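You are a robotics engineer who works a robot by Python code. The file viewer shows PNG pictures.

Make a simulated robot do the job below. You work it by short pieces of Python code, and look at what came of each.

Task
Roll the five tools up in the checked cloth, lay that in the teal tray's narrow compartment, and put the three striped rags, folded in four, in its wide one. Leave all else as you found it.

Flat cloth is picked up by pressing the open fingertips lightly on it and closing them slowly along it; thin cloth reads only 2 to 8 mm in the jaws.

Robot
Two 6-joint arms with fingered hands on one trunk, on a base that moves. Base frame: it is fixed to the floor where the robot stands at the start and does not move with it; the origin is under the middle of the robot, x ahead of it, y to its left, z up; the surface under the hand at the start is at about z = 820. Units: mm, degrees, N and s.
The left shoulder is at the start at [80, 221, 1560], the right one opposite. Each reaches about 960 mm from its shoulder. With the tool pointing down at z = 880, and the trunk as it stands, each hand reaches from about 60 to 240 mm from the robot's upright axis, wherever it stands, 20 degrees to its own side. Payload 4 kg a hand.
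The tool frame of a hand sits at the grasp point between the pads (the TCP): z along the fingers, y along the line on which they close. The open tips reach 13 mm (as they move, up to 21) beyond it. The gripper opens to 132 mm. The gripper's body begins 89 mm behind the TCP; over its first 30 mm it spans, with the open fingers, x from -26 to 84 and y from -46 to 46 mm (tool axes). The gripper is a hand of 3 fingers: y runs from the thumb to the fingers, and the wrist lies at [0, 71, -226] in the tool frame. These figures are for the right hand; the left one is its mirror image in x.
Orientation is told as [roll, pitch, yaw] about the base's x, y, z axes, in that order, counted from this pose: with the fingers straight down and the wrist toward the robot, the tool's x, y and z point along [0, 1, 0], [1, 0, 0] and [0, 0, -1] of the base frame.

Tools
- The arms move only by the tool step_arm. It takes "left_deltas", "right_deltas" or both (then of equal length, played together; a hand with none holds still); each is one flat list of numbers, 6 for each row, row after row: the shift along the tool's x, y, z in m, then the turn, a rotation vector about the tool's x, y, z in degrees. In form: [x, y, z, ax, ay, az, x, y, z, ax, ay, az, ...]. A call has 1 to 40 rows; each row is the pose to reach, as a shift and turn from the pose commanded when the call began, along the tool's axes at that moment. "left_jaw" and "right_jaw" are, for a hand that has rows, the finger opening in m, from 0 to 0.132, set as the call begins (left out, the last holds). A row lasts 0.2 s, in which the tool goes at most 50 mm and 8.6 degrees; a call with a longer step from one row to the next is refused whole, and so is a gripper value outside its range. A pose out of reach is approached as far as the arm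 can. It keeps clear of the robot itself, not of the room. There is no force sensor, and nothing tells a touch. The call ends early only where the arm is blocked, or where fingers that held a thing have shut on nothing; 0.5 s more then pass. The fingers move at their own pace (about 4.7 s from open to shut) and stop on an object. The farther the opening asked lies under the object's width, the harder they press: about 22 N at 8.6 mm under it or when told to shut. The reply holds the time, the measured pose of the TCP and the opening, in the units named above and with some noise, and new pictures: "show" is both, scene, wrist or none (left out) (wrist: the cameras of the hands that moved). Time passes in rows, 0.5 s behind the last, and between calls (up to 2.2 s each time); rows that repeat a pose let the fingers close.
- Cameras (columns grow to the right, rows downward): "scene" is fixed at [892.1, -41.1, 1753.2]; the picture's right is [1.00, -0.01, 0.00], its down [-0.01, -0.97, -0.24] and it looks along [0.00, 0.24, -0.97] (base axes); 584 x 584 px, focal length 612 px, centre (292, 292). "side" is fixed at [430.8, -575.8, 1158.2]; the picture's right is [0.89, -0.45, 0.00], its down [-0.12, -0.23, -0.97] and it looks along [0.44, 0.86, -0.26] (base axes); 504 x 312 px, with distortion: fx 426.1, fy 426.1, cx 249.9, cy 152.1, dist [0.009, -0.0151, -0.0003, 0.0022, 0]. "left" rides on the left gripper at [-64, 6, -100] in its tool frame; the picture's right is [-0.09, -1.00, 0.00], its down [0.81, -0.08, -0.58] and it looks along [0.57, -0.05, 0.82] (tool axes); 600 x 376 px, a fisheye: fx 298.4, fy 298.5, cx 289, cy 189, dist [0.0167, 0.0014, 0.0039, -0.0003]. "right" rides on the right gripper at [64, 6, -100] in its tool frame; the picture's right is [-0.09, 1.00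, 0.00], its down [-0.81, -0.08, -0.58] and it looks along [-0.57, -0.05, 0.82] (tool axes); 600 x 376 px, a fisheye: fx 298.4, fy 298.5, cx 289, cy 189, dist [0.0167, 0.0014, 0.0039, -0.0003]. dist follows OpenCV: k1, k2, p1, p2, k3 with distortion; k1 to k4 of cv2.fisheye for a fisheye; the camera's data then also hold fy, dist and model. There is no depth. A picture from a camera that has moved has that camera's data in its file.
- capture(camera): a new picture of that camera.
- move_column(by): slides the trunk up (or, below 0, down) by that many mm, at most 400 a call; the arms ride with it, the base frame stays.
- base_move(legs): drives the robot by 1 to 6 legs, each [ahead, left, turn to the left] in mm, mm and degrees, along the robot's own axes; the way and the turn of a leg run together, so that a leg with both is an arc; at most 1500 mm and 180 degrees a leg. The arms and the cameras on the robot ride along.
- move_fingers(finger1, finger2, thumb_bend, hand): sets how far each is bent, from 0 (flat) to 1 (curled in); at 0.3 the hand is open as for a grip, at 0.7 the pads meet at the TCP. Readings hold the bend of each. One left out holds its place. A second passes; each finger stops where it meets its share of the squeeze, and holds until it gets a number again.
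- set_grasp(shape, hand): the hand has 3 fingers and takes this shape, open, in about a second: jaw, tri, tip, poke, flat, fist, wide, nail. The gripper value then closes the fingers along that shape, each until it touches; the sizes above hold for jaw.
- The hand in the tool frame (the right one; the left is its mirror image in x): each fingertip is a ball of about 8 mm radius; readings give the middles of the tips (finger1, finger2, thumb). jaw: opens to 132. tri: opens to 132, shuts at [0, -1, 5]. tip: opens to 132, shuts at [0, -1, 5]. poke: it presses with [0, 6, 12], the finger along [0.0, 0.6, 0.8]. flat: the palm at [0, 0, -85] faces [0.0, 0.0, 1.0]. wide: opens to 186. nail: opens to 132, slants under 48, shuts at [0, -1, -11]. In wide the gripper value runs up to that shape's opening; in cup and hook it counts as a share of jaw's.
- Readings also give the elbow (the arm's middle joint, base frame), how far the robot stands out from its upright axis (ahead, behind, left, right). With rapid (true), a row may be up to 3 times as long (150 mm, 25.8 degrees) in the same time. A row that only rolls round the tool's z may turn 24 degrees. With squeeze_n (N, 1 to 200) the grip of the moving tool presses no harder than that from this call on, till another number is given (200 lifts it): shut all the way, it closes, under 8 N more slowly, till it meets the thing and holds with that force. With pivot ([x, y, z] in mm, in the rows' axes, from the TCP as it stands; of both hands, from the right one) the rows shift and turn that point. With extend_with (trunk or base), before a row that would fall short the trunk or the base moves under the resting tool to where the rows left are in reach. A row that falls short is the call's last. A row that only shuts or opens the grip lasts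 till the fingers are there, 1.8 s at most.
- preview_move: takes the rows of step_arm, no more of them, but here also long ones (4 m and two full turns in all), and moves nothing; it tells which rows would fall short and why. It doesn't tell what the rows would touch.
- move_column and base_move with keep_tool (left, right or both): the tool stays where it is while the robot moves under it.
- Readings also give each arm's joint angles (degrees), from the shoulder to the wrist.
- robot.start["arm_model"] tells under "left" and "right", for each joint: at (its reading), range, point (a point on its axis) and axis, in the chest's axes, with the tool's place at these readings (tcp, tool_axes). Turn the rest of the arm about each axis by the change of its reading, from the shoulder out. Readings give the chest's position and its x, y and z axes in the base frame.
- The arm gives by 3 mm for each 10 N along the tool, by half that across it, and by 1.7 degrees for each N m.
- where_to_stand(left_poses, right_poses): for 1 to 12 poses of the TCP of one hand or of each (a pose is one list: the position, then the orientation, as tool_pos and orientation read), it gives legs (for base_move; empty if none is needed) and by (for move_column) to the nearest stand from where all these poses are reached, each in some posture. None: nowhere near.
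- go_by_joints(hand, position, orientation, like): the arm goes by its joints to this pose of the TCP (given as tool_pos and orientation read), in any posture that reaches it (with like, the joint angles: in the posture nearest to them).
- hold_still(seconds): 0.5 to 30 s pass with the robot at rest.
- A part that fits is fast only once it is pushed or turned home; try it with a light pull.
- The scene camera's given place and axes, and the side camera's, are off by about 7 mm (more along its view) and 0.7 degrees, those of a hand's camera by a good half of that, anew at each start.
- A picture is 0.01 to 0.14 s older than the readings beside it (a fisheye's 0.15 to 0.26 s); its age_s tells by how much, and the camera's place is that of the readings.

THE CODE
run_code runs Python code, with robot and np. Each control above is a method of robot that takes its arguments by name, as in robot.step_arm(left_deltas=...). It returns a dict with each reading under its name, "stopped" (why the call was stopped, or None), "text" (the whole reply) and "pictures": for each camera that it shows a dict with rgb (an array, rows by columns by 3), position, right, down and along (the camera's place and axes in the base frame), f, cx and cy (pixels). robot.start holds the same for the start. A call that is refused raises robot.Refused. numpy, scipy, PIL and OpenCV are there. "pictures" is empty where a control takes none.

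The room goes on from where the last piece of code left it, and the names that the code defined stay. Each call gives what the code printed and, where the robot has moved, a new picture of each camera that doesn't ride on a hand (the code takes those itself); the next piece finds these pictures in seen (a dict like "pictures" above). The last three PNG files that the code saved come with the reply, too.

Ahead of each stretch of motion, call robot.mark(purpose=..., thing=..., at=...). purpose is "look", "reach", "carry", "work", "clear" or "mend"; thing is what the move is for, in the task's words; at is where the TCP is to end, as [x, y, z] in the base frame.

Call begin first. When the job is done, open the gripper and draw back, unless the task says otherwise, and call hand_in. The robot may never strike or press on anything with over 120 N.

Request:
begin()

```text
The code runs in /workdir/runs/start0.
time: 0.0
left_tool_pos: [556.6, 392.0, 934.6]
left_orientation: [0.0, 0.0, 0.0]
left_width: 132.0
left_shape: jaw
left_bend: [0.3, 0.3, 0.3]
left_fingertips: [[-12.5, 73.4, 4.9], [11.4, 73.9, 5.1], [-0.2, -75.2, 3.9]]
left_joint angles: [17.4, 34.4, 0.0, 43.3, -12.3, -115.7, -18.9]
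left_elbow: [312.0, 294.0, 1272.0]
right_tool_pos: [577.2, -107.4, 935.1]
right_orientation: [0.0, 0.1, 0.0]
right_width: 132.0
right_shape: jaw
right_bend: [0.3, 0.3, 0.3]
right_fingertips: [[11.6, 74.0, 5.0], [-11.7, 74.0, 4.8], [-0.5, -75.0, 3.7]]
right_joint angles: [-11.3, 36.1, 0.0, 40.3, 8.0, -115.6, 12.2]
right_elbow: [327.0, -172.0, 1280.0]
trunk travel left (down, up): [-813.0, 27.0]
robot x, y, heading: [0.2, 0.1, 0.1]
stands out: [710.0, 290.0, 440.0, 300.0]
chest position: [5.2, 1.2, 1560.1]
chest axes: [[1.0, 0.0, -0.0034], [0.0, 1.0, -0.0008], [0.0034, 0.0008, 1.0]]
at 0 s; pictures: scene, side
```

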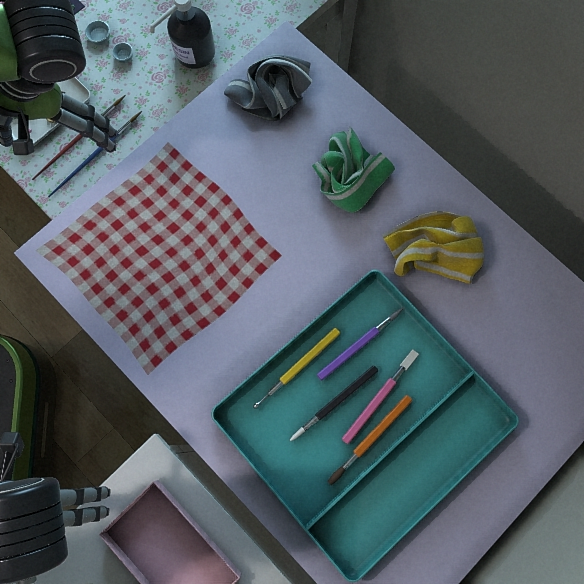

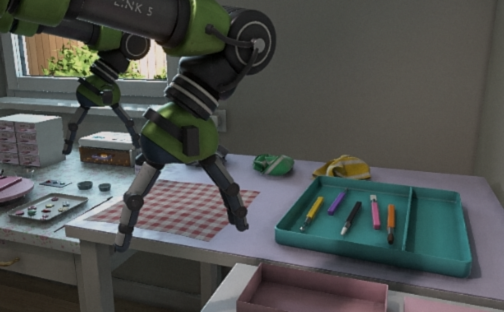

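```python
import numpy as np, cv2
from PIL import Image
s=robot.start
print(s.keys())
for k,v in s['pictures'].items():
    print(k,{a:(b if a!='rgb' else b.shape) for a,b in v.items()})
print(s['arm_model'])
print(s['text'])
def save(img,name,scale=1,crop=None):
    if crop is not None:
        x0,y0,x1,y1=crop; img=img[y0:y1,x0:x1]
    img=cv2.resize(np.ascontiguousarray(img),None,fx=scale,fy=scale,interpolation=cv2.INTER_CUBIC)
    Image.fromarray(img).save(name)
save(s['pictures']['scene']['rgb'],'a.png',2)
save(s['pictures']['side']['rgb'],'b.png',2.5)
```

```text
dict_keys(['stopped', 'text', 'time', 'left_tool_pos', 'left_orientation', 'left_width', 'left_shape', 'left_bend', 'left_fingertips', 'left_joint angles', 'left_elbow', 'right_tool_pos', 'right_orientation', 'right_width', 'right_shape', 'right_bend', 'right_fingertips', 'right_joint angles', 'right_elbow', 'trunk travel left (down, up)', 'robot x, y, heading', 'stands out', 'chest position', 'chest axes', 'pictures', 'arm_model'])
scene {'position': array([ 892.1,  -41.1, 1753.2]), 'right': array([ 0.9999, -0.013 ,  0.    ]), 'down': array([-0.0126, -0.9706, -0.2404]), 'along': array([ 0.0031,  0.2404, -0.9707]), 'f': 611.7, 'cx': 292.0, 'cy': 292.0, 'age_s': 0.122, 'rgb': (584, 584, 3)}
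right {'position': array([ 582.9,  -42.8, 1034.2]), 'right': array([ 9.956e-01, -9.360e-02, -4.000e-04]), 'down': array([-0.0763, -0.8137,  0.5762]), 'along': array([-0.0542, -0.5737, -0.8173]), 'f': 298.4, 'cx': 289.0, 'cy': 189.0, 'fy': 298.5, 'dist': array([ 0.0167,  0.0014,  0.0039, -0.0003]), 'model': 'fisheye', 'age_s': 0.241, 'rgb': (376, 600, 3)}
left {'position': array([ 562.9,  327.2, 1033.5]), 'right': array([-9.958e-01, -9.170e-02, -9.000e-04]), 'down': array([-0.0755,  0.8151,  0.5744]), 'along': array([-0.052 ,  0.572 , -0.8186]), 'f': 298.4, 'cx': 289.0, 'cy': 189.0, 'fy': 298.5, 'dist': array([ 0.0167,  0.0014,  0.0039, -0.0003]), 'model': 'fisheye', 'age_s': 0.161, 'rgb': (376, 600, 3)}
side {'position': array([ 430.8, -575.8, 1158.2]), 'right': array([ 0.8925, -0.4511,  0.    ]), 'down': array([-0.1155, -0.2285, -0.9667]), 'along': array([ 0.436 ,  0.8627, -0.256 ]), 'f': 426.1, 'cx': 249.9, 'cy': 152.1, 'fy': 426.1, 'dist': array([ 0.009 , -0.0151, -0.0003,  0.0022,  0.    ]), 'model': 'radial', 'age_s': 0.13, 'rgb': (312, 504, 3)}
{'left': {'at': [17.39, 34.41, 0.0, 43.35, -12.31, -115.71, -18.93], 'range': [[-107.0, 107.0], [-66.0, 124.0], [0.0, 0.0], [2.0, 147.0], [-164.0, 164.0], [-115.0, 115.0], [-172.0, 172.0]], 'point': [[74.4, 219.5, 104.2], [74.8, 219.6, 0.6], [135.7, 238.7, -92.0], [307.8, 292.5, -286.5], [402.4, 322.2, -346.5], [619.5, 390.1, -395.0], [574.9, 390.2, -448.9]], 'axis': [[-0.0034, -0.0008, 1.0], [0.2989, -0.9543, 0.0003], [0.0, 0.0, 0.0], [0.2989, -0.9543, 0.0003], [-0.9333, -0.2923, 0.2086], [0.2496, -0.9457, -0.2082], [0.6375, -0.0014, 0.7704]], 'slides': [False, False, False, False, False, False, False], 'tcp': [550.3, 390.5, -621.1], 'tool_axes': [[0.0003, 1.0, 0.0015], [1.0, -0.0003, 0.0069], [0.0069, 0.0015, -1.0]]}, 'right':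 {'at': [-11.29, 36.14, 0.0, 40.32, 8.01, -115.56, 12.18], 'range': [[-107.0, 107.0], [-66.0, 124.0], [0.0, 0.0], [2.0, 147.0], [-164.0, 164.0], [-115.0, 115.0], [-172.0, 172.0]], 'point': [[74.4, -222.1, 103.8], [74.8, -222.0, 0.2], [140.1, -209.0, -90.4], [322.6, -172.5, -279.4], [418.5, -153.4, -341.5], [640.4, -109.1, -395.2], [595.7, -109.1, -449.1]], 'axis': [[0.0034, 0.0008, -1.0], [0.1957, -0.9807, -0.0001], [0.0, 0.0, 0.0], [0.1957, -0.9807, -0.0001], [0.9542, 0.1905, -0.2308], [0.1623, -0.9774, -0.1357], [-0.6385, 0.0009, -0.7696]], 'slides': [False, False, False, False, False, False, False], 'tcp': [570.9, -108.9, -621.2], 'tool_axes': [[0.0001, 1.0, 0.001], [1.0, -0.0001, 0.0056], [0.0056, 0.001, -1.0]]}}
time: 0.0
left_tool_pos: [556.6, 392.0, 934.6]
left_orientation: [0.0, 0.0, 0.0]
left_width: 132.0
left_shape: jaw
left_bend: [0.3, 0.3, 0.3]
left_fingertips: [[-12.5, 73.4, 4.9], [11.4, 73.9, 5.1], [-0.2, -75.2, 3.9]]
left_joint angles: [17.4, 34.4, 0.0, 43.3, -12.3, -115.7, -18.9]
left_elbow: [312.0, 294.0, 1272.0]
right_tool_pos: [577.2, -107.4, 935.1]
right_orientation: [0.0, 0.1, 0.0]
right_width: 132.0
right_shape: jaw
right_bend: [0.3, 0.3, 0.3]
right_fingertips: [[11.6, 74.0, 5.0], [-11.7, 74.0, 4.8], [-0.5, -75.0, 3.7]]
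right_joint angles: [-11.3, 36.1, 0.0, 40.3, 8.0, -115.6, 12.2]
right_elbow: [327.0, -172.0, 1280.0]
trunk travel left (down, up): [-813.0, 27.0]
robot x, y, heading: [0.2, 0.1, 0.1]
stands out: [710.0, 290.0, 440.0, 300.0]
chest position: [5.2, 1.2, 1560.1]
chest axes: [[1.0, 0.0, -0.0034], [0.0, 1.0, -0.0008], [0.0034, 0.0008, 1.0]]
at 0 s; pictures: a.png, b.png
```

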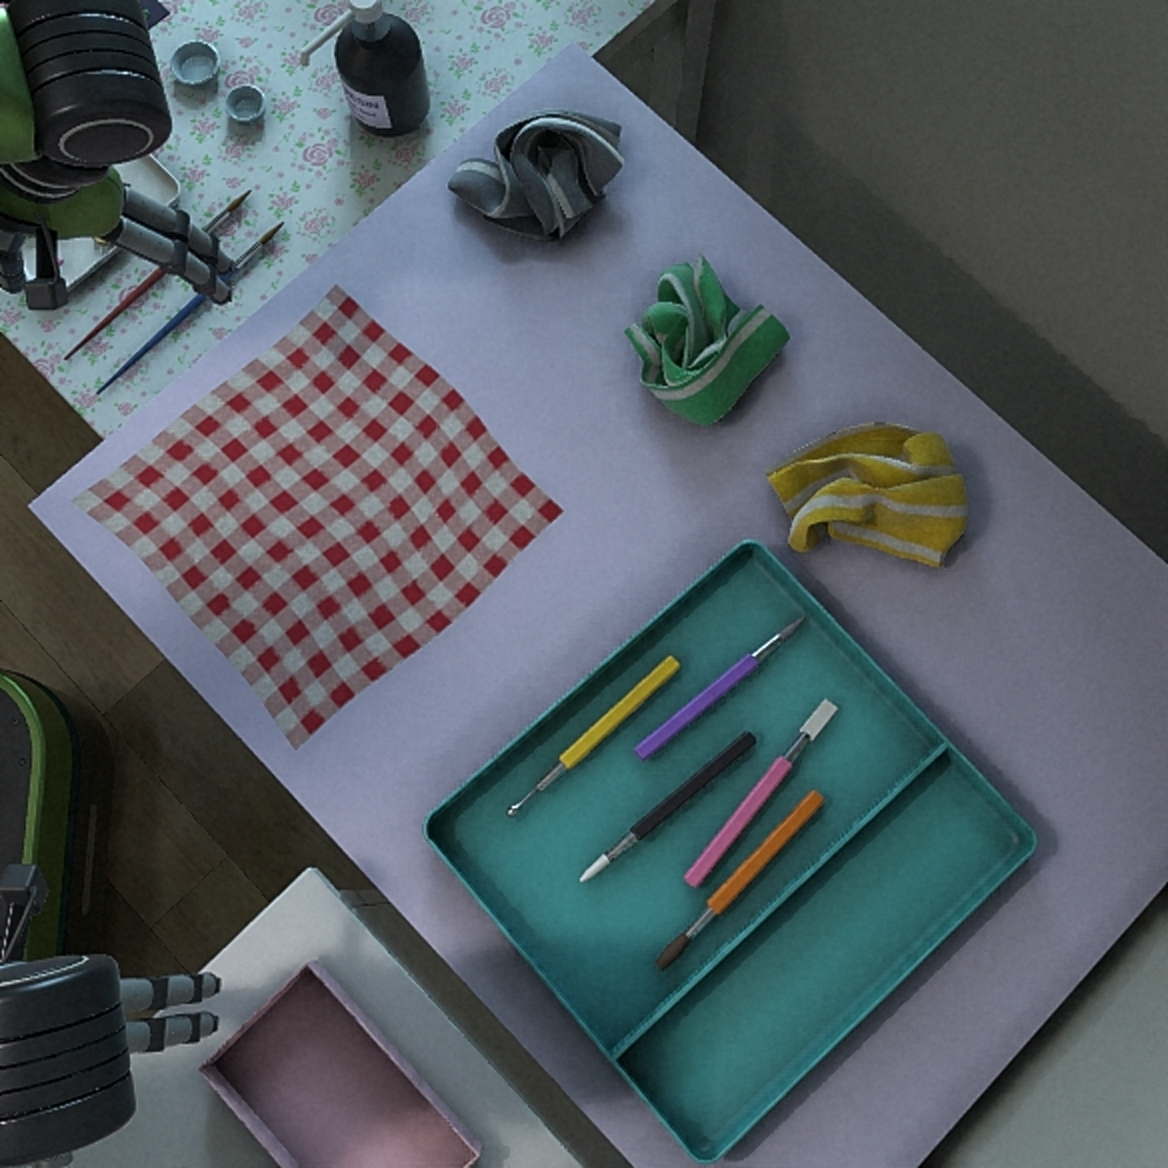

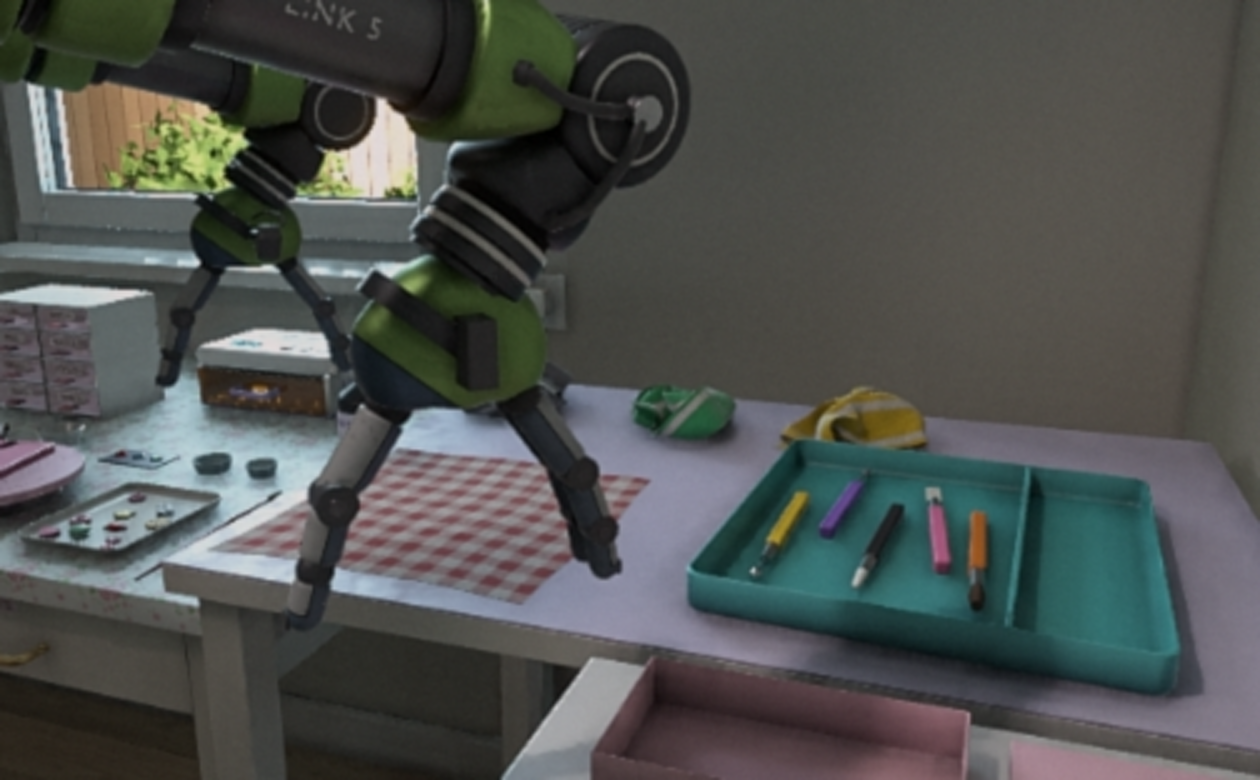

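```python
P=s['pictures']
save(np.vstack([P['left']['rgb'],P['right']['rgb']]),'a.png',2)
save(P['scene']['rgb'],'b.png',4,(200,30,510,310))
save(P['side']['rgb'],'c.png',5,(200,120,500,300))
```

```text
at 0 s; pictures: a.png, b.png, c.png
```

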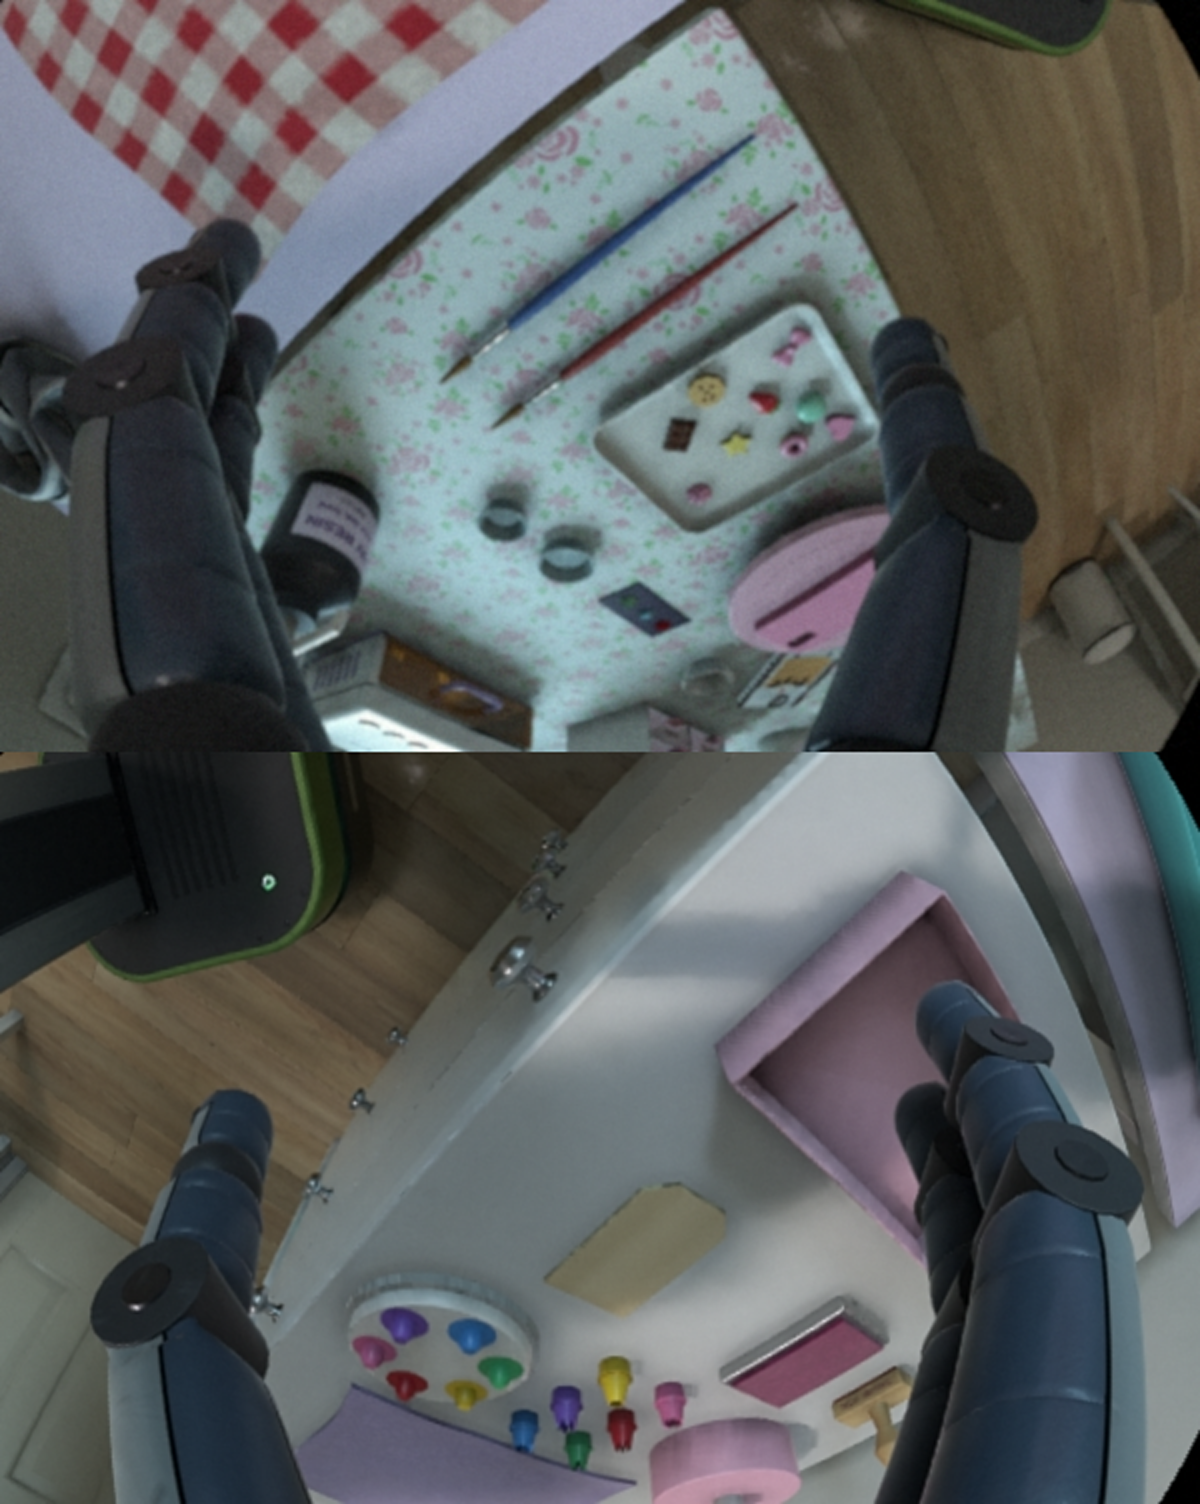

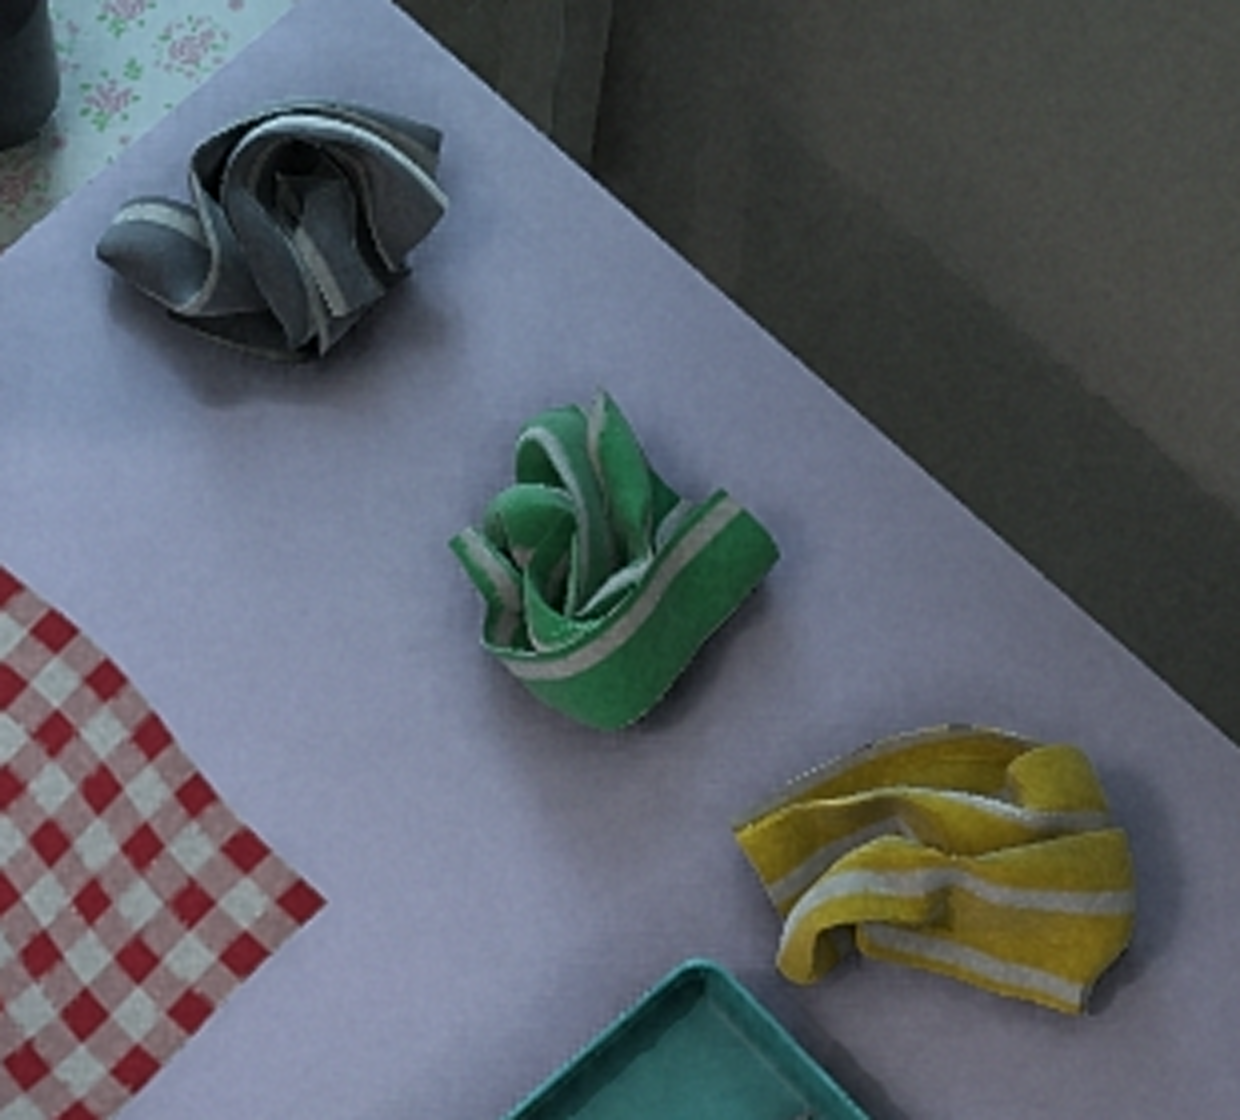

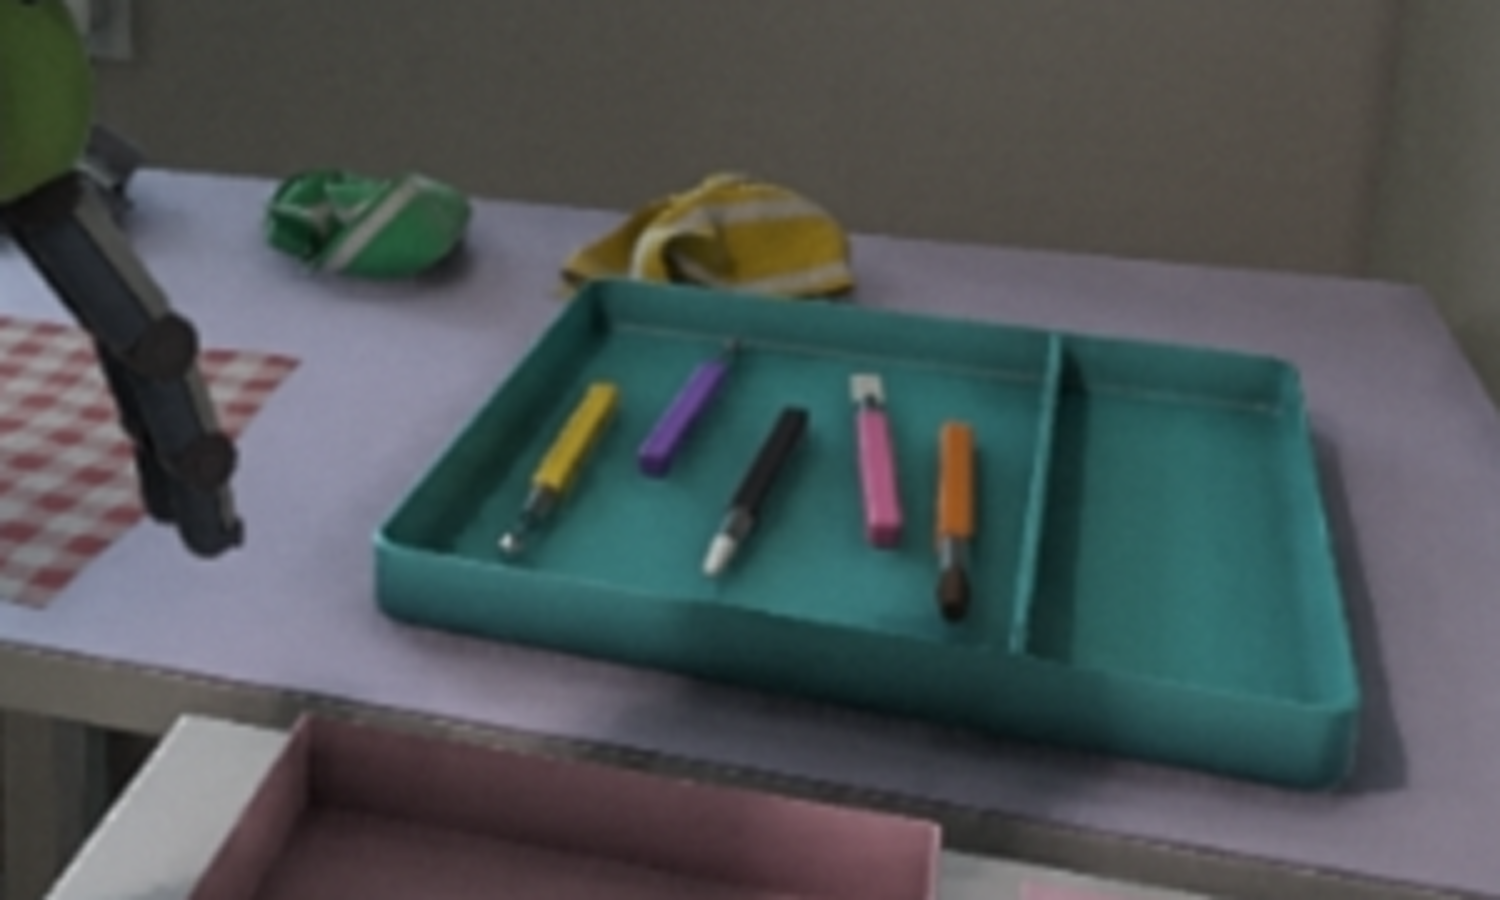

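```python
from scipy.spatial.transform import Rotation as Rot
def camR(c):
    return np.array([c['right'],c['down'],c['along']],float)
def ray(c,uv):
    u,v=uv
    fx=c['f']; fy=c.get('fy',fx)
    K=np.array([[fx,0,c['cx']],[0,fy,c['cy']],[0,0,1.]])
    m=c.get('model')
    if m=='fisheye':
        x=(u-c['cx'])/fx; y=(v-c['cy'])/fy
        td=np.hypot(x,y); t=td; k=c['dist']
        for _ in range(20):
            t=td/(1+k[0]*t**2+k[1]*t**4+k[2]*t**6+k[3]*t**8)
        d=np.array([x/max(td,1e-9)*np.sin(t),y/max(td,1e-9)*np.sin(t),np.cos(t)])
    elif m=='radial':
        p=cv2.undistortPoints(np.array([[[u,v]]],float),K,np.array(c['dist']))[0,0]
        d=np.array([p[0],p[1],1])
    else:
        d=np.array([(u-c['cx'])/fx,(v-c['cy'])/fy,1])
    d=camR(c).T@d
    return np.array(c['position'],float),d/np.linalg.norm(d)
def proj(c,p):
    p=np.atleast_2d(np.array(p,float))
    q=(p-np.array(c['position']))@camR(c).T
    fx=c['f']; fy=c.get('fy',fx); m=c.get('model')
    if m=='fisheye':
        r=np.hypot(q[:,0],q[:,1]); t=np.arctan2(r,q[:,2]); k=c['dist']
        td=t*(1+k[0]*t**2+k[1]*t**4+k[2]*t**6+k[3]*t**8)
        x=q[:,0]/np.maximum(r,1e-9)*td; y=q[:,1]/np.maximum(r,1e-9)*td
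    else:
        x=q[:,0]/q[:,2]; y=q[:,1]/q[:,2]
        if m=='radial':
            k1,k2,p1,p2,k3=c['dist']; r2=x*x+y*y
            f=1+k1*r2+k2*r2**2+k3*r2**3
            x,y=x*f+2*p1*x*y+p2*(r2+2*x*x), y*f+p1*(r2+2*y*y)+2*p2*x*y
    o=np.stack([x*fx+c['cx'],y*fy+c['cy']],1)
    return o[0] if len(o)==1 else o
def onz(c,uv,z):
    o,d=ray(c,uv); return o+d*(z-o[2])/d[2]
def tri(*obs):
    A=np.zeros((3,3)); b=np.zeros(3); rs=[]
    for c,uv in obs:
        o,d=ray(c,uv); M=np.eye(3)-np.outer(d,d); A+=M; b+=M@o; rs.append((o,M))
    p=np.linalg.solve(A,b)
    return p,[round(float(np.linalg.norm(M@(p-o))),1) for o,M in rs]
np.set_printoptions(precision=1,suppress=True,linewidth=160)
sc=P['scene']; sd=P['side']
pairs={'cloth near-right':((297/2,749/2),(522/2.5,603/2.5)),
'cloth far-right':((564/2,511/2),(650/2.5,479/2.5)),
'cloth near-left':((73/2,499/2),(213/2.5,549/2.5)),
'table near-left':((29/2,505/2),(164/2.5,562/2.5)),
'tray nl':((426/2,829/2),(200+378/5,120+538/5)),
'tray fl':((750/2,541/2),(200+597/5,120+281/5)),
'tray fr':((1037/2,843/2),(200+1292/5,120+360/5)),
'tray nr':((708/2,1162/2),(200+1352/5,120+705/5)),
'div far':((946/2,746/2),(200+1056/5,120+335/5)),
'div near':((614/2,1056/2),(200+1018/5,120+652/5)),
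'yellow ball':((513/2,810/2),(200+511/5,120+544/5)),
'white tip':((583/2,879/2),(200+711/5,120+572/5)),
}
for k,(a,b) in pairs.items(): print(k,*tri((sc,a),(sd,b)))
```

```text
cloth near-right [674.   64.2 816.4] [0.4, 0.4]
cloth far-right [878.4 253.5 812.5] [1.7, 1.7]
cloth near-left [488.8 265.5 815.9] [3.0, 3.0]
table near-left [452.7 261.8 813.6] [2.7, 2.7]
tray nl [775.4   2.9 846.1] [2.7, 2.7]
tray fl [1022.5  219.4  839.3] [2.3, 2.3]
tray fr [1219.4  -11.   842.6] [4.4, 4.4]
tray nr [ 972.3 -222.   846.1] [3.4, 3.4]
div far [1159.1   60.7  840.6] [4.9, 4.9]
div near [ 909.8 -154.   845.7] [2.5, 2.5]
yellow ball [838.4  16.5 825.2] [1.7, 1.7]
white tip [889.7 -33.9 824.8] [2.3, 2.3]
at 0 s; pictures: none, as the robot has not moved
```

```python
ZT=817.
for nm,uv in {'nl':(29,505),'front':(632,1167),'fl':(577,43),'back':(1167,567),'right1':(1167,885),'right2':(918,1167)}.items():
    print(nm,onz(sc,(uv[0]/2,uv[1]/2),ZT))
for nm,uv in {'c1':(73,499),'c2':(297,749),'c3':(564,511),'c4':(338,284)}.items():
    print(nm,onz(sc,(uv[0]/2,uv[1]/2),ZT))
for nm,uv in {'dresser':(312,868),'d2':(195,965),'d3':(580,1167)}.items():
    print(nm,onz(sc,(uv[0]/2,uv[1]/2),ZT))
print(tri((sc,(312/2,868/2)),(sd,(200+183/5,120+716/5))))
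print(tri((sc,(313/2,962/2)),(sd,(200+305/5,120+716/5))))
```

```text
nl [451.3 261.7 817. ]
front [ 923.4 -233.2  817. ]
fl [895.3 684.2 817. ]
back [1356.4  198.6  817. ]
right1 [1325.3  -45.3  817. ]
right2 [1125.1 -235.8  817. ]
c1 [486.1 266.3 817. ]
c2 [674.5  63.9 817. ]
c3 [879.9 251.1 817. ]
c4 [692.  452.8 817. ]
dresser [689.5 -24.7 817. ]
d2 [606.7 -92.8 817. ]
d3 [ 886.8 -232.7  817. ]
(array([687.6, -23.9, 814.4]), [1.5, 1.5])
(array([697. , -89.2, 844.8]), [2.2, 2.2])
at 0 s; pictures: none, as the robot has not moved
```

```python
import time
TH=np.radians(43.65)
O=np.array([451.3,261.7,0.])
Ea=np.array([np.cos(TH),np.sin(TH),0]); Eb=np.array([-np.sin(TH),np.cos(TH),0]); Ez=np.array([0,0,1.])
RT=np.stack([Ea,Eb,Ez],1)
def W(p): return O+np.array(p,float)@RT.T      # table (a,b,z) -> base
def T(p): return (np.array(p,float)-O)@RT
def rect(c,z,a0,a1,b0,b1,k=2.,grid=50,gain=1.0,img=None):
    # top view: up = +a, left = +b
    H=int((a1-a0)*k); Wd=int((b1-b0)*k)
    aa=a1-(np.arange(H)+.5)/k; bb=b1-(np.arange(Wd)+.5)/k
    A,B=np.meshgrid(aa,bb,indexing='ij')
    uv=proj(c,W(np.stack([A.ravel(),B.ravel(),np.full(A.size,z)],1))).astype(np.float32)-0.5
    im=cv2.remap(c['rgb'] if img is None else img,uv[:,0].reshape(H,Wd),uv[:,1].reshape(H,Wd),cv2.INTER_CUBIC)
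    if gain!=1: im=np.clip(im.astype(float)*gain,0,255).astype(np.uint8)
    im=np.ascontiguousarray(im)
    if grid:
        ov=im.copy()
        for a in np.arange(np.ceil(a0/grid)*grid,a1,grid):
            y=int((a1-a)*k); cv2.line(ov,(0,y),(Wd,y),(255,255,255),1); cv2.putText(im,'%d'%a,(2,y-2),0,.45,(255,255,0),1); cv2.putText(ov,'%d'%a,(2,y-2),0,.45,(255,255,0),1)
        for b in np.arange(np.ceil(b0/grid)*grid,b1,grid):
            x=int((b1-b)*k); cv2.line(ov,(x,0),(x,H),(255,255,255),1); cv2.putText(im,'%d'%b,(x+2,12),0,.45,(255,255,0),1); cv2.putText(ov,'%d'%b,(x+2,12),0,.45,(255,255,0),1)
        im=cv2.addWeighted(im,.75,ov,.25,0)
    return im
def put(im,name): Image.fromarray(np.ascontiguousarray(im)).save(name)
put(rect(sc,817,-100,650,-850,100,1.4,gain=1.3),'a.png')
put(rect(sc,828,30,400,-740,-390,3.2,gain=1.4),'b.png')
print(T([0,0,0]),T(sc['position']),T(sd['position']))
# base outline seen by right hand camera / scene
for z in (150,200,250,300):
    print(z,onz(sc,(37,400),z),onz(P['right'],(340/2,(860-752)/2),z),onz(P['right'],(140/2,(980-752)/2),z),onz(P['right'],(300/2,(935-752)/2),z))
```

```text
[-507.2  122.2    0. ] [ 109.9 -523.4 1753.2] [-592.9 -591.8 1158.2]
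150 [233.9  76.7 150. ] [ 213.4 -133.9  150. ] [-249.7 -250.5  150. ] [ 114.6 -239.4  150. ]
200 [254.4  73.  200. ] [ 234.3 -128.8  200. ] [-202.6 -238.7  200. ] [ 141.1 -228.3  200. ]
250 [275.   69.4 250. ] [ 255.2 -123.6  250. ] [-155.5 -227.   250. ] [ 167.6 -217.2  250. ]
300 [295.5  65.7 300. ] [ 276.1 -118.5  300. ] [-108.4 -215.3  300. ] [ 194.1 -206.1  300. ]
at 0 s; pictures: a.png, b.png
```

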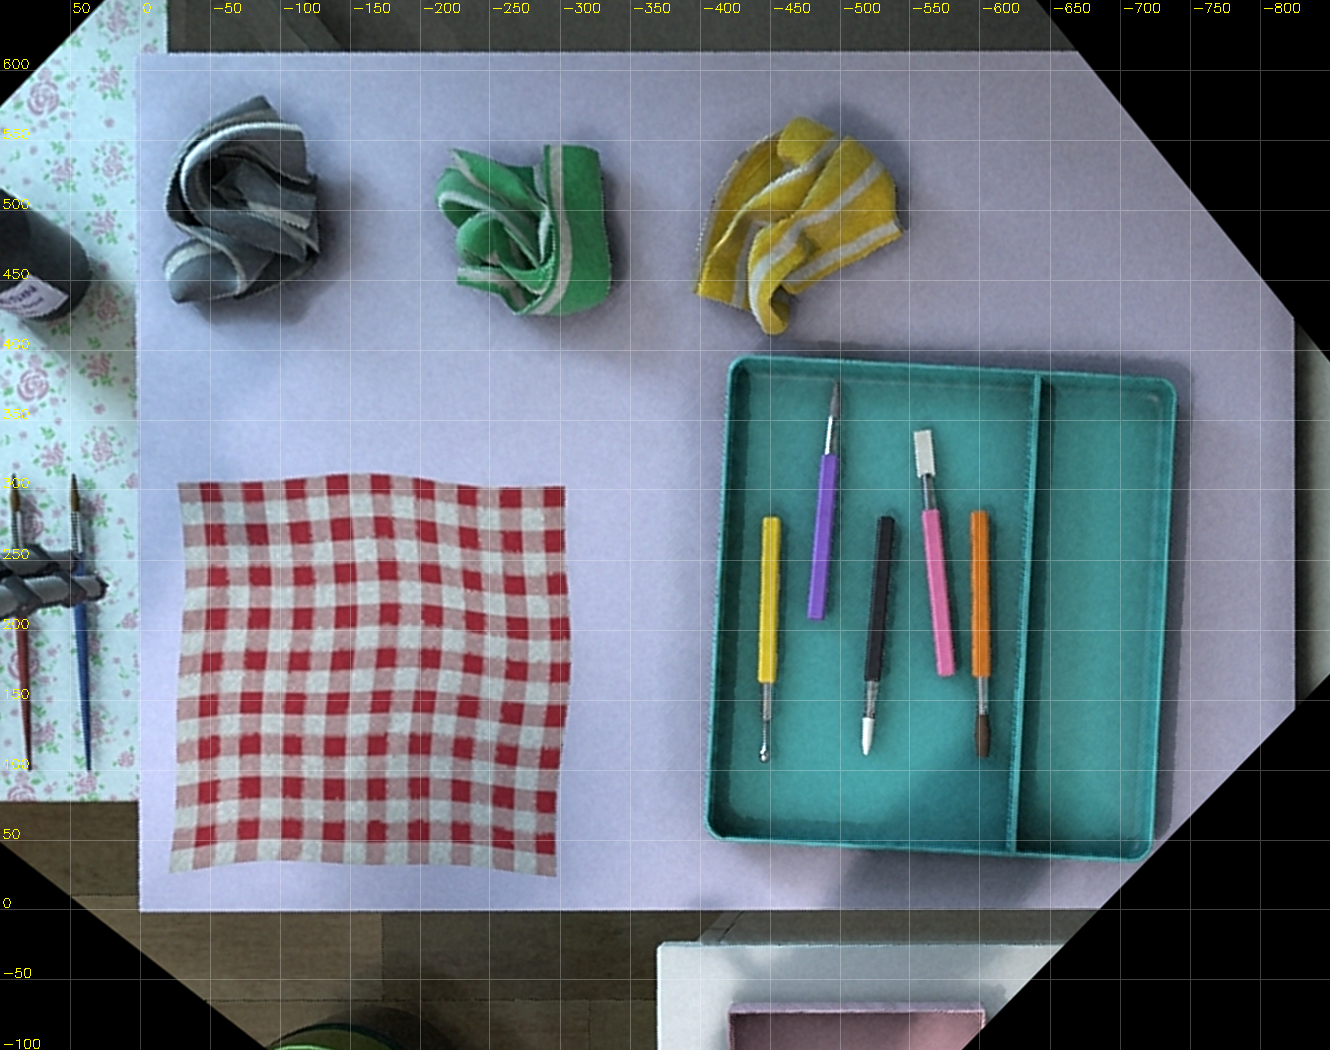

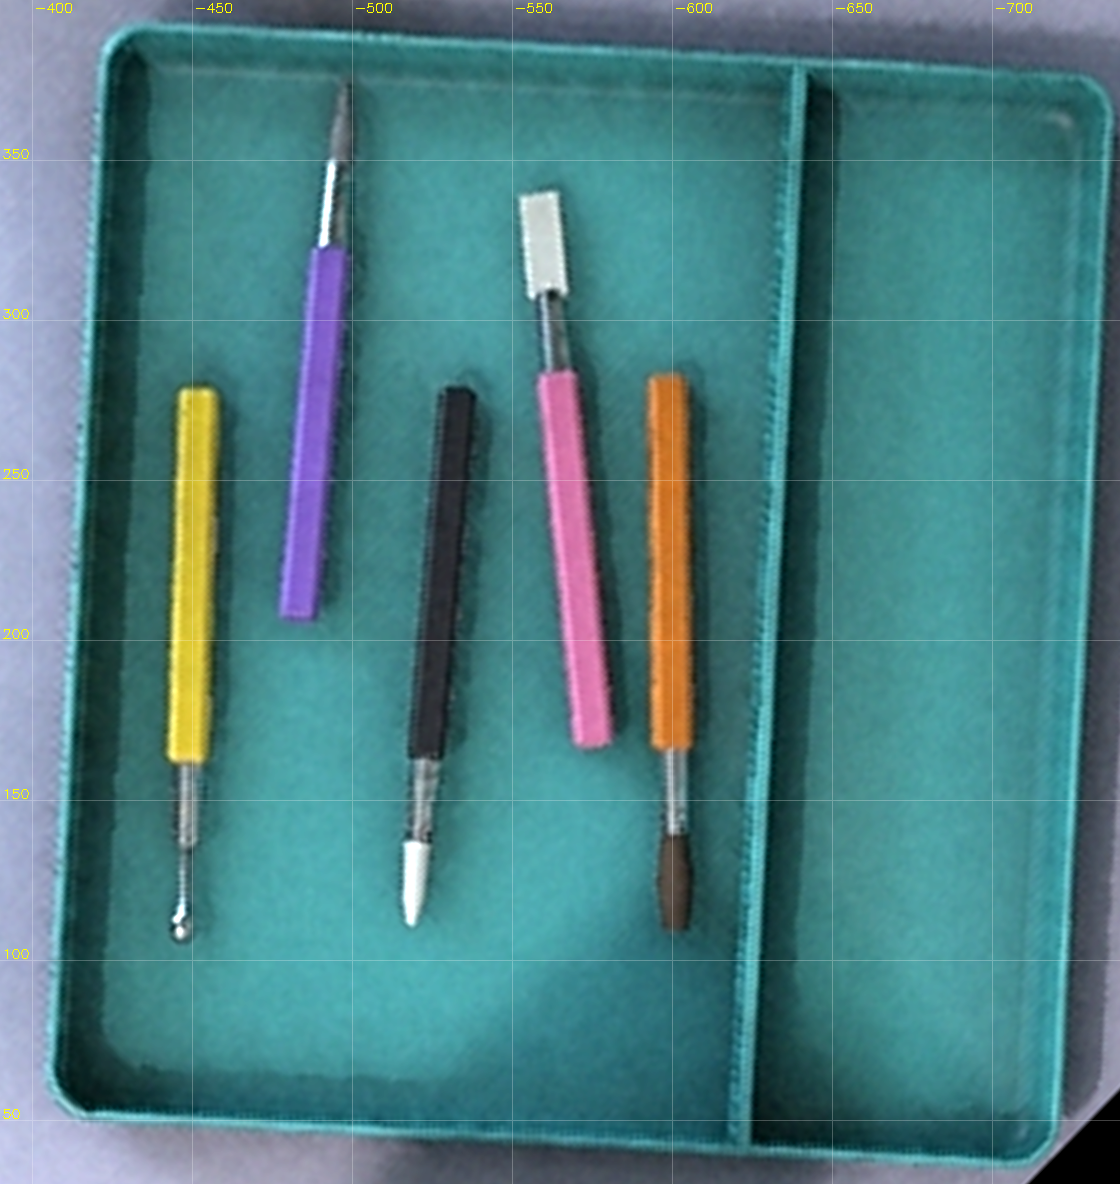

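```python
from scipy.optimize import least_squares
AM=s['arm_model']
IDX=[0,1,3,4,5,6]
class Arm:
    def __init__(self,m):
        self.q0=np.array(m['at'])[IDX]; self.rng=np.array(m['range'])[IDX]
        self.pt=np.array(m['point'])[IDX]; ax=np.array(m['axis'])[IDX]; self.ax=ax/np.linalg.norm(ax,axis=1)[:,None]
        self.tcp=np.array(m['tcp']); R=np.array(m['tool_axes']).T
        u,_,vt=np.linalg.svd(R); self.R0=u@vt
    def fk(self,q,full=False):
        R=np.eye(3); t=np.zeros(3); pts=[]; axs=[]
        for i in range(6):
            pts.append(R@self.pt[i]+t); axs.append(R@self.ax[i])
            a=self.ax[i]; th=np.radians(q[i]-self.q0[i]); K=np.array([[0,-a[2],a[1]],[a[2],0,-a[0]],[-a[1],a[0],0]])
            Ri=np.eye(3)+np.sin(th)*K+(1-np.cos(th))*K@K
            ti=self.pt[i]-Ri@self.pt[i]
            t=R@ti+t; R=R@Ri
        p=R@self.tcp+t; Rt=R@self.R0
        if full: return p,Rt,np.array(pts),np.array(axs)
        return p,Rt
    def ik(self,p,R,q,n=60):
        q=np.array(q,float)
        for it in range(n):
            pp,RR,pts,axs=self.fk(q,True)
            e=np.r_[p-pp,200*Rot.from_matrix(R@RR.T).as_rotvec()]
            if np.linalg.norm(e)<0.05: break
            J=np.vstack([np.cross(axs,pp-pts).T,200*axs.T])
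            dq=np.degrees(np.linalg.solve(J.T@J+25*np.eye(6),J.T@e))
            m=np.abs(dq).max()
            if m>20: dq*=20/m
            q=np.clip(q+dq,self.rng[:,0],self.rng[:,1])
        return q,np.linalg.norm(e)
    def margin(self,q): return np.minimum(q-self.rng[:,0],self.rng[:,1]-q).min()
ARM={h:Arm(AM[h]) for h in ('left','right')}
R00=np.array([[0,1,0],[1,0,0],[0,0,-1.]]).T
def ori2R(o): return Rot.from_euler('xyz',o,degrees=True).as_matrix()@R00
def R2ori(R): return Rot.from_matrix(R@R00.T).as_euler('xyz',degrees=True)
def Rz(d): return Rot.from_euler('z',d,degrees=True).as_matrix()
def toolT(yaw,tilt=0,roll=0):
    # tool rotation in table axes. yaw: direction of tool y (thumb->fingers) from +a; tilt>0: body leans to the fingers' side; roll>0: body leans to tool +x
    return Rz(yaw)@R00@Rot.from_euler('x',tilt,degrees=True).as_matrix()@Rot.from_euler('y',-roll,degrees=True).as_matrix()
print(toolT(0,30)[:,2],toolT(0,0,30)[:,2])
def chest_from(st):  # st=(a,b,heading rel. table,z)
    return np.array([st[0],st[1],st[3]])+Rz(st[2])@np.array([5.2,1.2,0]),Rz(st[2])
def solve(h,st,p,R,seeds=None):
    c,Rc=chest_from(st); pc=Rc.T@(np.array(p,float)-c); Rl=Rc.T@R
    A=ARM[h]; out=[]
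    if seeds is None:
        seeds=[[0,30,60,j5,j6,j7] for j5,j6 in ((0,-70),(120,60),(-120,60)) for j7 in (-110,0,110)]
    for sd_ in seeds:
        q,e=A.ik(pc,Rl,sd_)
        if e<1 and not any(np.abs(q-o).max()<3 for o in out): out.append(q)
    return out
for h in ARM:
    p,R,pts,axs=ARM[h].fk(ARM[h].q0,True); print(h,p,pts,sep='\n')
st=(-320,-60,0,1450)
for h,p in (('right',(165,-260,830)),('left',(165,-60,830)),('right',(210,-672,840)),('left',(500,-60,840)),('right',(500,-470,840))):
    print(h,p)
    for yaw in range(-180,180,30):
        print('  ',yaw,[ (q.round(0).tolist()) for q in solve(h,st,p,toolT(yaw))])
```

```text
[-0.5  0.  -0.9] [ 0.  -0.5 -0.9]
left
[ 550.3  390.5 -621.1]
[[  74.4  219.5  104.2]
 [  74.8  219.6    0.6]
 [ 307.8  292.5 -286.5]
 [ 402.4  322.2 -346.5]
 [ 619.5  390.1 -395. ]
 [ 574.9  390.2 -448.9]]
right
[ 570.9 -108.9 -621.2]
[[  74.4 -222.1  103.8]
 [  74.8 -222.     0.2]
 [ 322.6 -172.5 -279.4]
 [ 418.5 -153.4 -341.5]
 [ 640.4 -109.1 -395.2]
 [ 595.7 -109.1 -449.1]]
right (165, -260, 830)
   -180 []
   -150 [[2.0, -6.0, 99.0, 23.0, -60.0, 142.0], [2.0, -6.0, 99.0, -157.0, 60.0, -38.0]]
   -120 [[6.0, -2.0, 95.0, 37.0, -78.0, 111.0], [6.0, -2.0, 95.0, -143.0, 78.0, -69.0]]
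   -90 [[7.0, 4.0, 88.0, 40.0, -96.0, 86.0], [7.0, 4.0, 88.0, -140.0, 96.0, -94.0]]
   -60 [[5.0, 9.0, 82.0, 35.0, -113.0, 62.0], [5.0, 9.0, 82.0, -145.0, 113.0, -118.0]]
   -30 []
   0 []
   30 []
   60 []
   90 [[-13.0, 5.0, 87.0, -40.0, -100.0, -82.0], [-13.0, 5.0, 87.0, 140.0, 100.0, 98.0]]
   120 [[-13.0, -1.0, 94.0, -38.0, -81.0, -105.0], [-13.0, -1.0, 94.0, 142.0, 81.0, 74.0]]
   150 [[-9.0, -5.0, 98.0, -27.0, -63.0, -135.0], [-9.0, -5.0, 98.0, 153.0, 63.0, 45.0]]
left (165, -60, 830)
   -180 [[-34.0, 3.0, 90.0, -24.0, -60.0, -140.0], [-34.0, 3.0, 90.0, 156.0, 60.0, 40.0]]
   -150 [[-37.0, 7.0, 84.0, -37.0, -77.0, -109.0], [-37.0, 7.0, 84.0, 143.0, 77.0, 71.0]]
   -120 [[-37.0, 13.0, 77.0, -40.0, -95.0, -84.0], [-38.0, 13.0, 77.0, 140.0, 95.0, 96.0]]
   -90 [[-36.0, 19.0, 68.0, -34.0, -110.0, -59.0], [-36.0, 19.0, 68.0, 146.0, 110.0, 121.0]]
   -60 []
   -30 []
   0 []
   30 [[-22.0, 20.0, 67.0, 33.0, -111.0, 57.0], [-22.0, 20.0, 68.0, -147.0, 111.0, -123.0]]
   60 [[-20.0, 14.0, 76.0, 40.0, -96.0, 82.0], [-20.0, 14.0, 76.0, -140.0, 96.0, -98.0]]
   90 [[-20.0, 8.0, 84.0, 38.0, -78.0, 107.0], [-20.0, 8.0, 84.0, -142.0, 78.0, -73.0]]
   120 [[-23.0, 3.0, 89.0, 26.0, -61.0, 137.0], [-23.0, 3.0, 89.0, -154.0, 61.0, -43.0]]
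   150 []
right (210, -672, 840)
   -180 [[46.0, 28.0, 57.0, 33.0, -59.0, 123.0], [46.0, 28.0, 57.0, -147.0, 59.0, -57.0]]
   -150 [[48.0, 35.0, 44.0, 41.0, -74.0, 92.0], [48.0, 35.0, 44.0, -139.0, 74.0, -88.0]]
   -120 []
   -90 []
   -60 []
   -30 []
   0 []
   30 []
   60 [[34.0, 38.0, 39.0, -41.0, -77.0, -85.0], [34.0, 38.0, 39.0, 139.0, 77.0, 95.0]]
   90 [[36.0, 29.0, 54.0, -36.0, -63.0, -115.0], [36.0, 29.0, 54.0, 144.0, 63.0, 65.0]]
   120 [[39.0, 25.0, 62.0, -18.0, -50.0, -151.0], [39.0, 25.0, 62.0, 162.0, 50.0, 28.0]]
   150 [[43.0, 24.0, 63.0, 11.0, -48.0, 163.0]]
left (500, -60, 840)
   -180 []
   -150 []
   -120 []
   -90 []
   -60 []
   -30 []
   0 []
   30 []
   60 []
   90 []
   120 []
   150 []
right (500, -470, 840)
   -180 []
   -150 []
   -120 []
   -90 []
   -60 []
   -30 []
   0 []
   30 []
   60 []
   90 []
   120 []
   150 []
at 0 s; pictures: none, as the robot has not moved
```

```python
def gam(im,g=0.55): return (255*(im/255.)**g).astype(np.uint8)
save(gam(sd['rgb']),'a.png',4,(0,180,320,312))
save(gam(sc['rgb']),'b.png',3,(0,150,300,584))
save(gam(P['right']['rgb']),'c.png',2.5)
for uv in [(200,598),(240,604),(280,612)]:
    print(T(onz(sd,(uv[0]/2.5,uv[1]/2.5),787)))
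# dresser front edge / knobs from the right hand camera
for uv in [(810,760),(600,975),(290,1340)]:
    print('edge',T(onz(P['right'],(uv[0]/2,(uv[1]-752)/2),815)))
for z in (760,740,720):
    print('knob',z,T(onz(P['right'],(497/2,(960-752)/2),z)),T(onz(P['right'],(548/2,(985-752)/2),z)))
print(tri((sc,(52/2,438/2)),(P['left'],(718/2,8/2))))
```

```text
[  2.6 -33.8 787. ]
[  4.6 -69.5 787. ]
[   3.9 -106.3  787. ]
edge [ -56.1 -369.2  815. ]
edge [-170.7 -370.8  815. ]
edge [-501.8 -377.9  815. ]
knob 760 [-211.  -342.9  760. ] [-205.2 -370.1  760. ]
knob 740 [-218.  -345.2  740. ] [-211.8 -374.4  740. ]
knob 720 [-225.1 -347.5  720. ] [-218.4 -378.6  720. ]
(array([505.5, 310.5, 861.2]), [22.0, 22.0])
at 0 s; pictures: a.png, b.png, c.png
```

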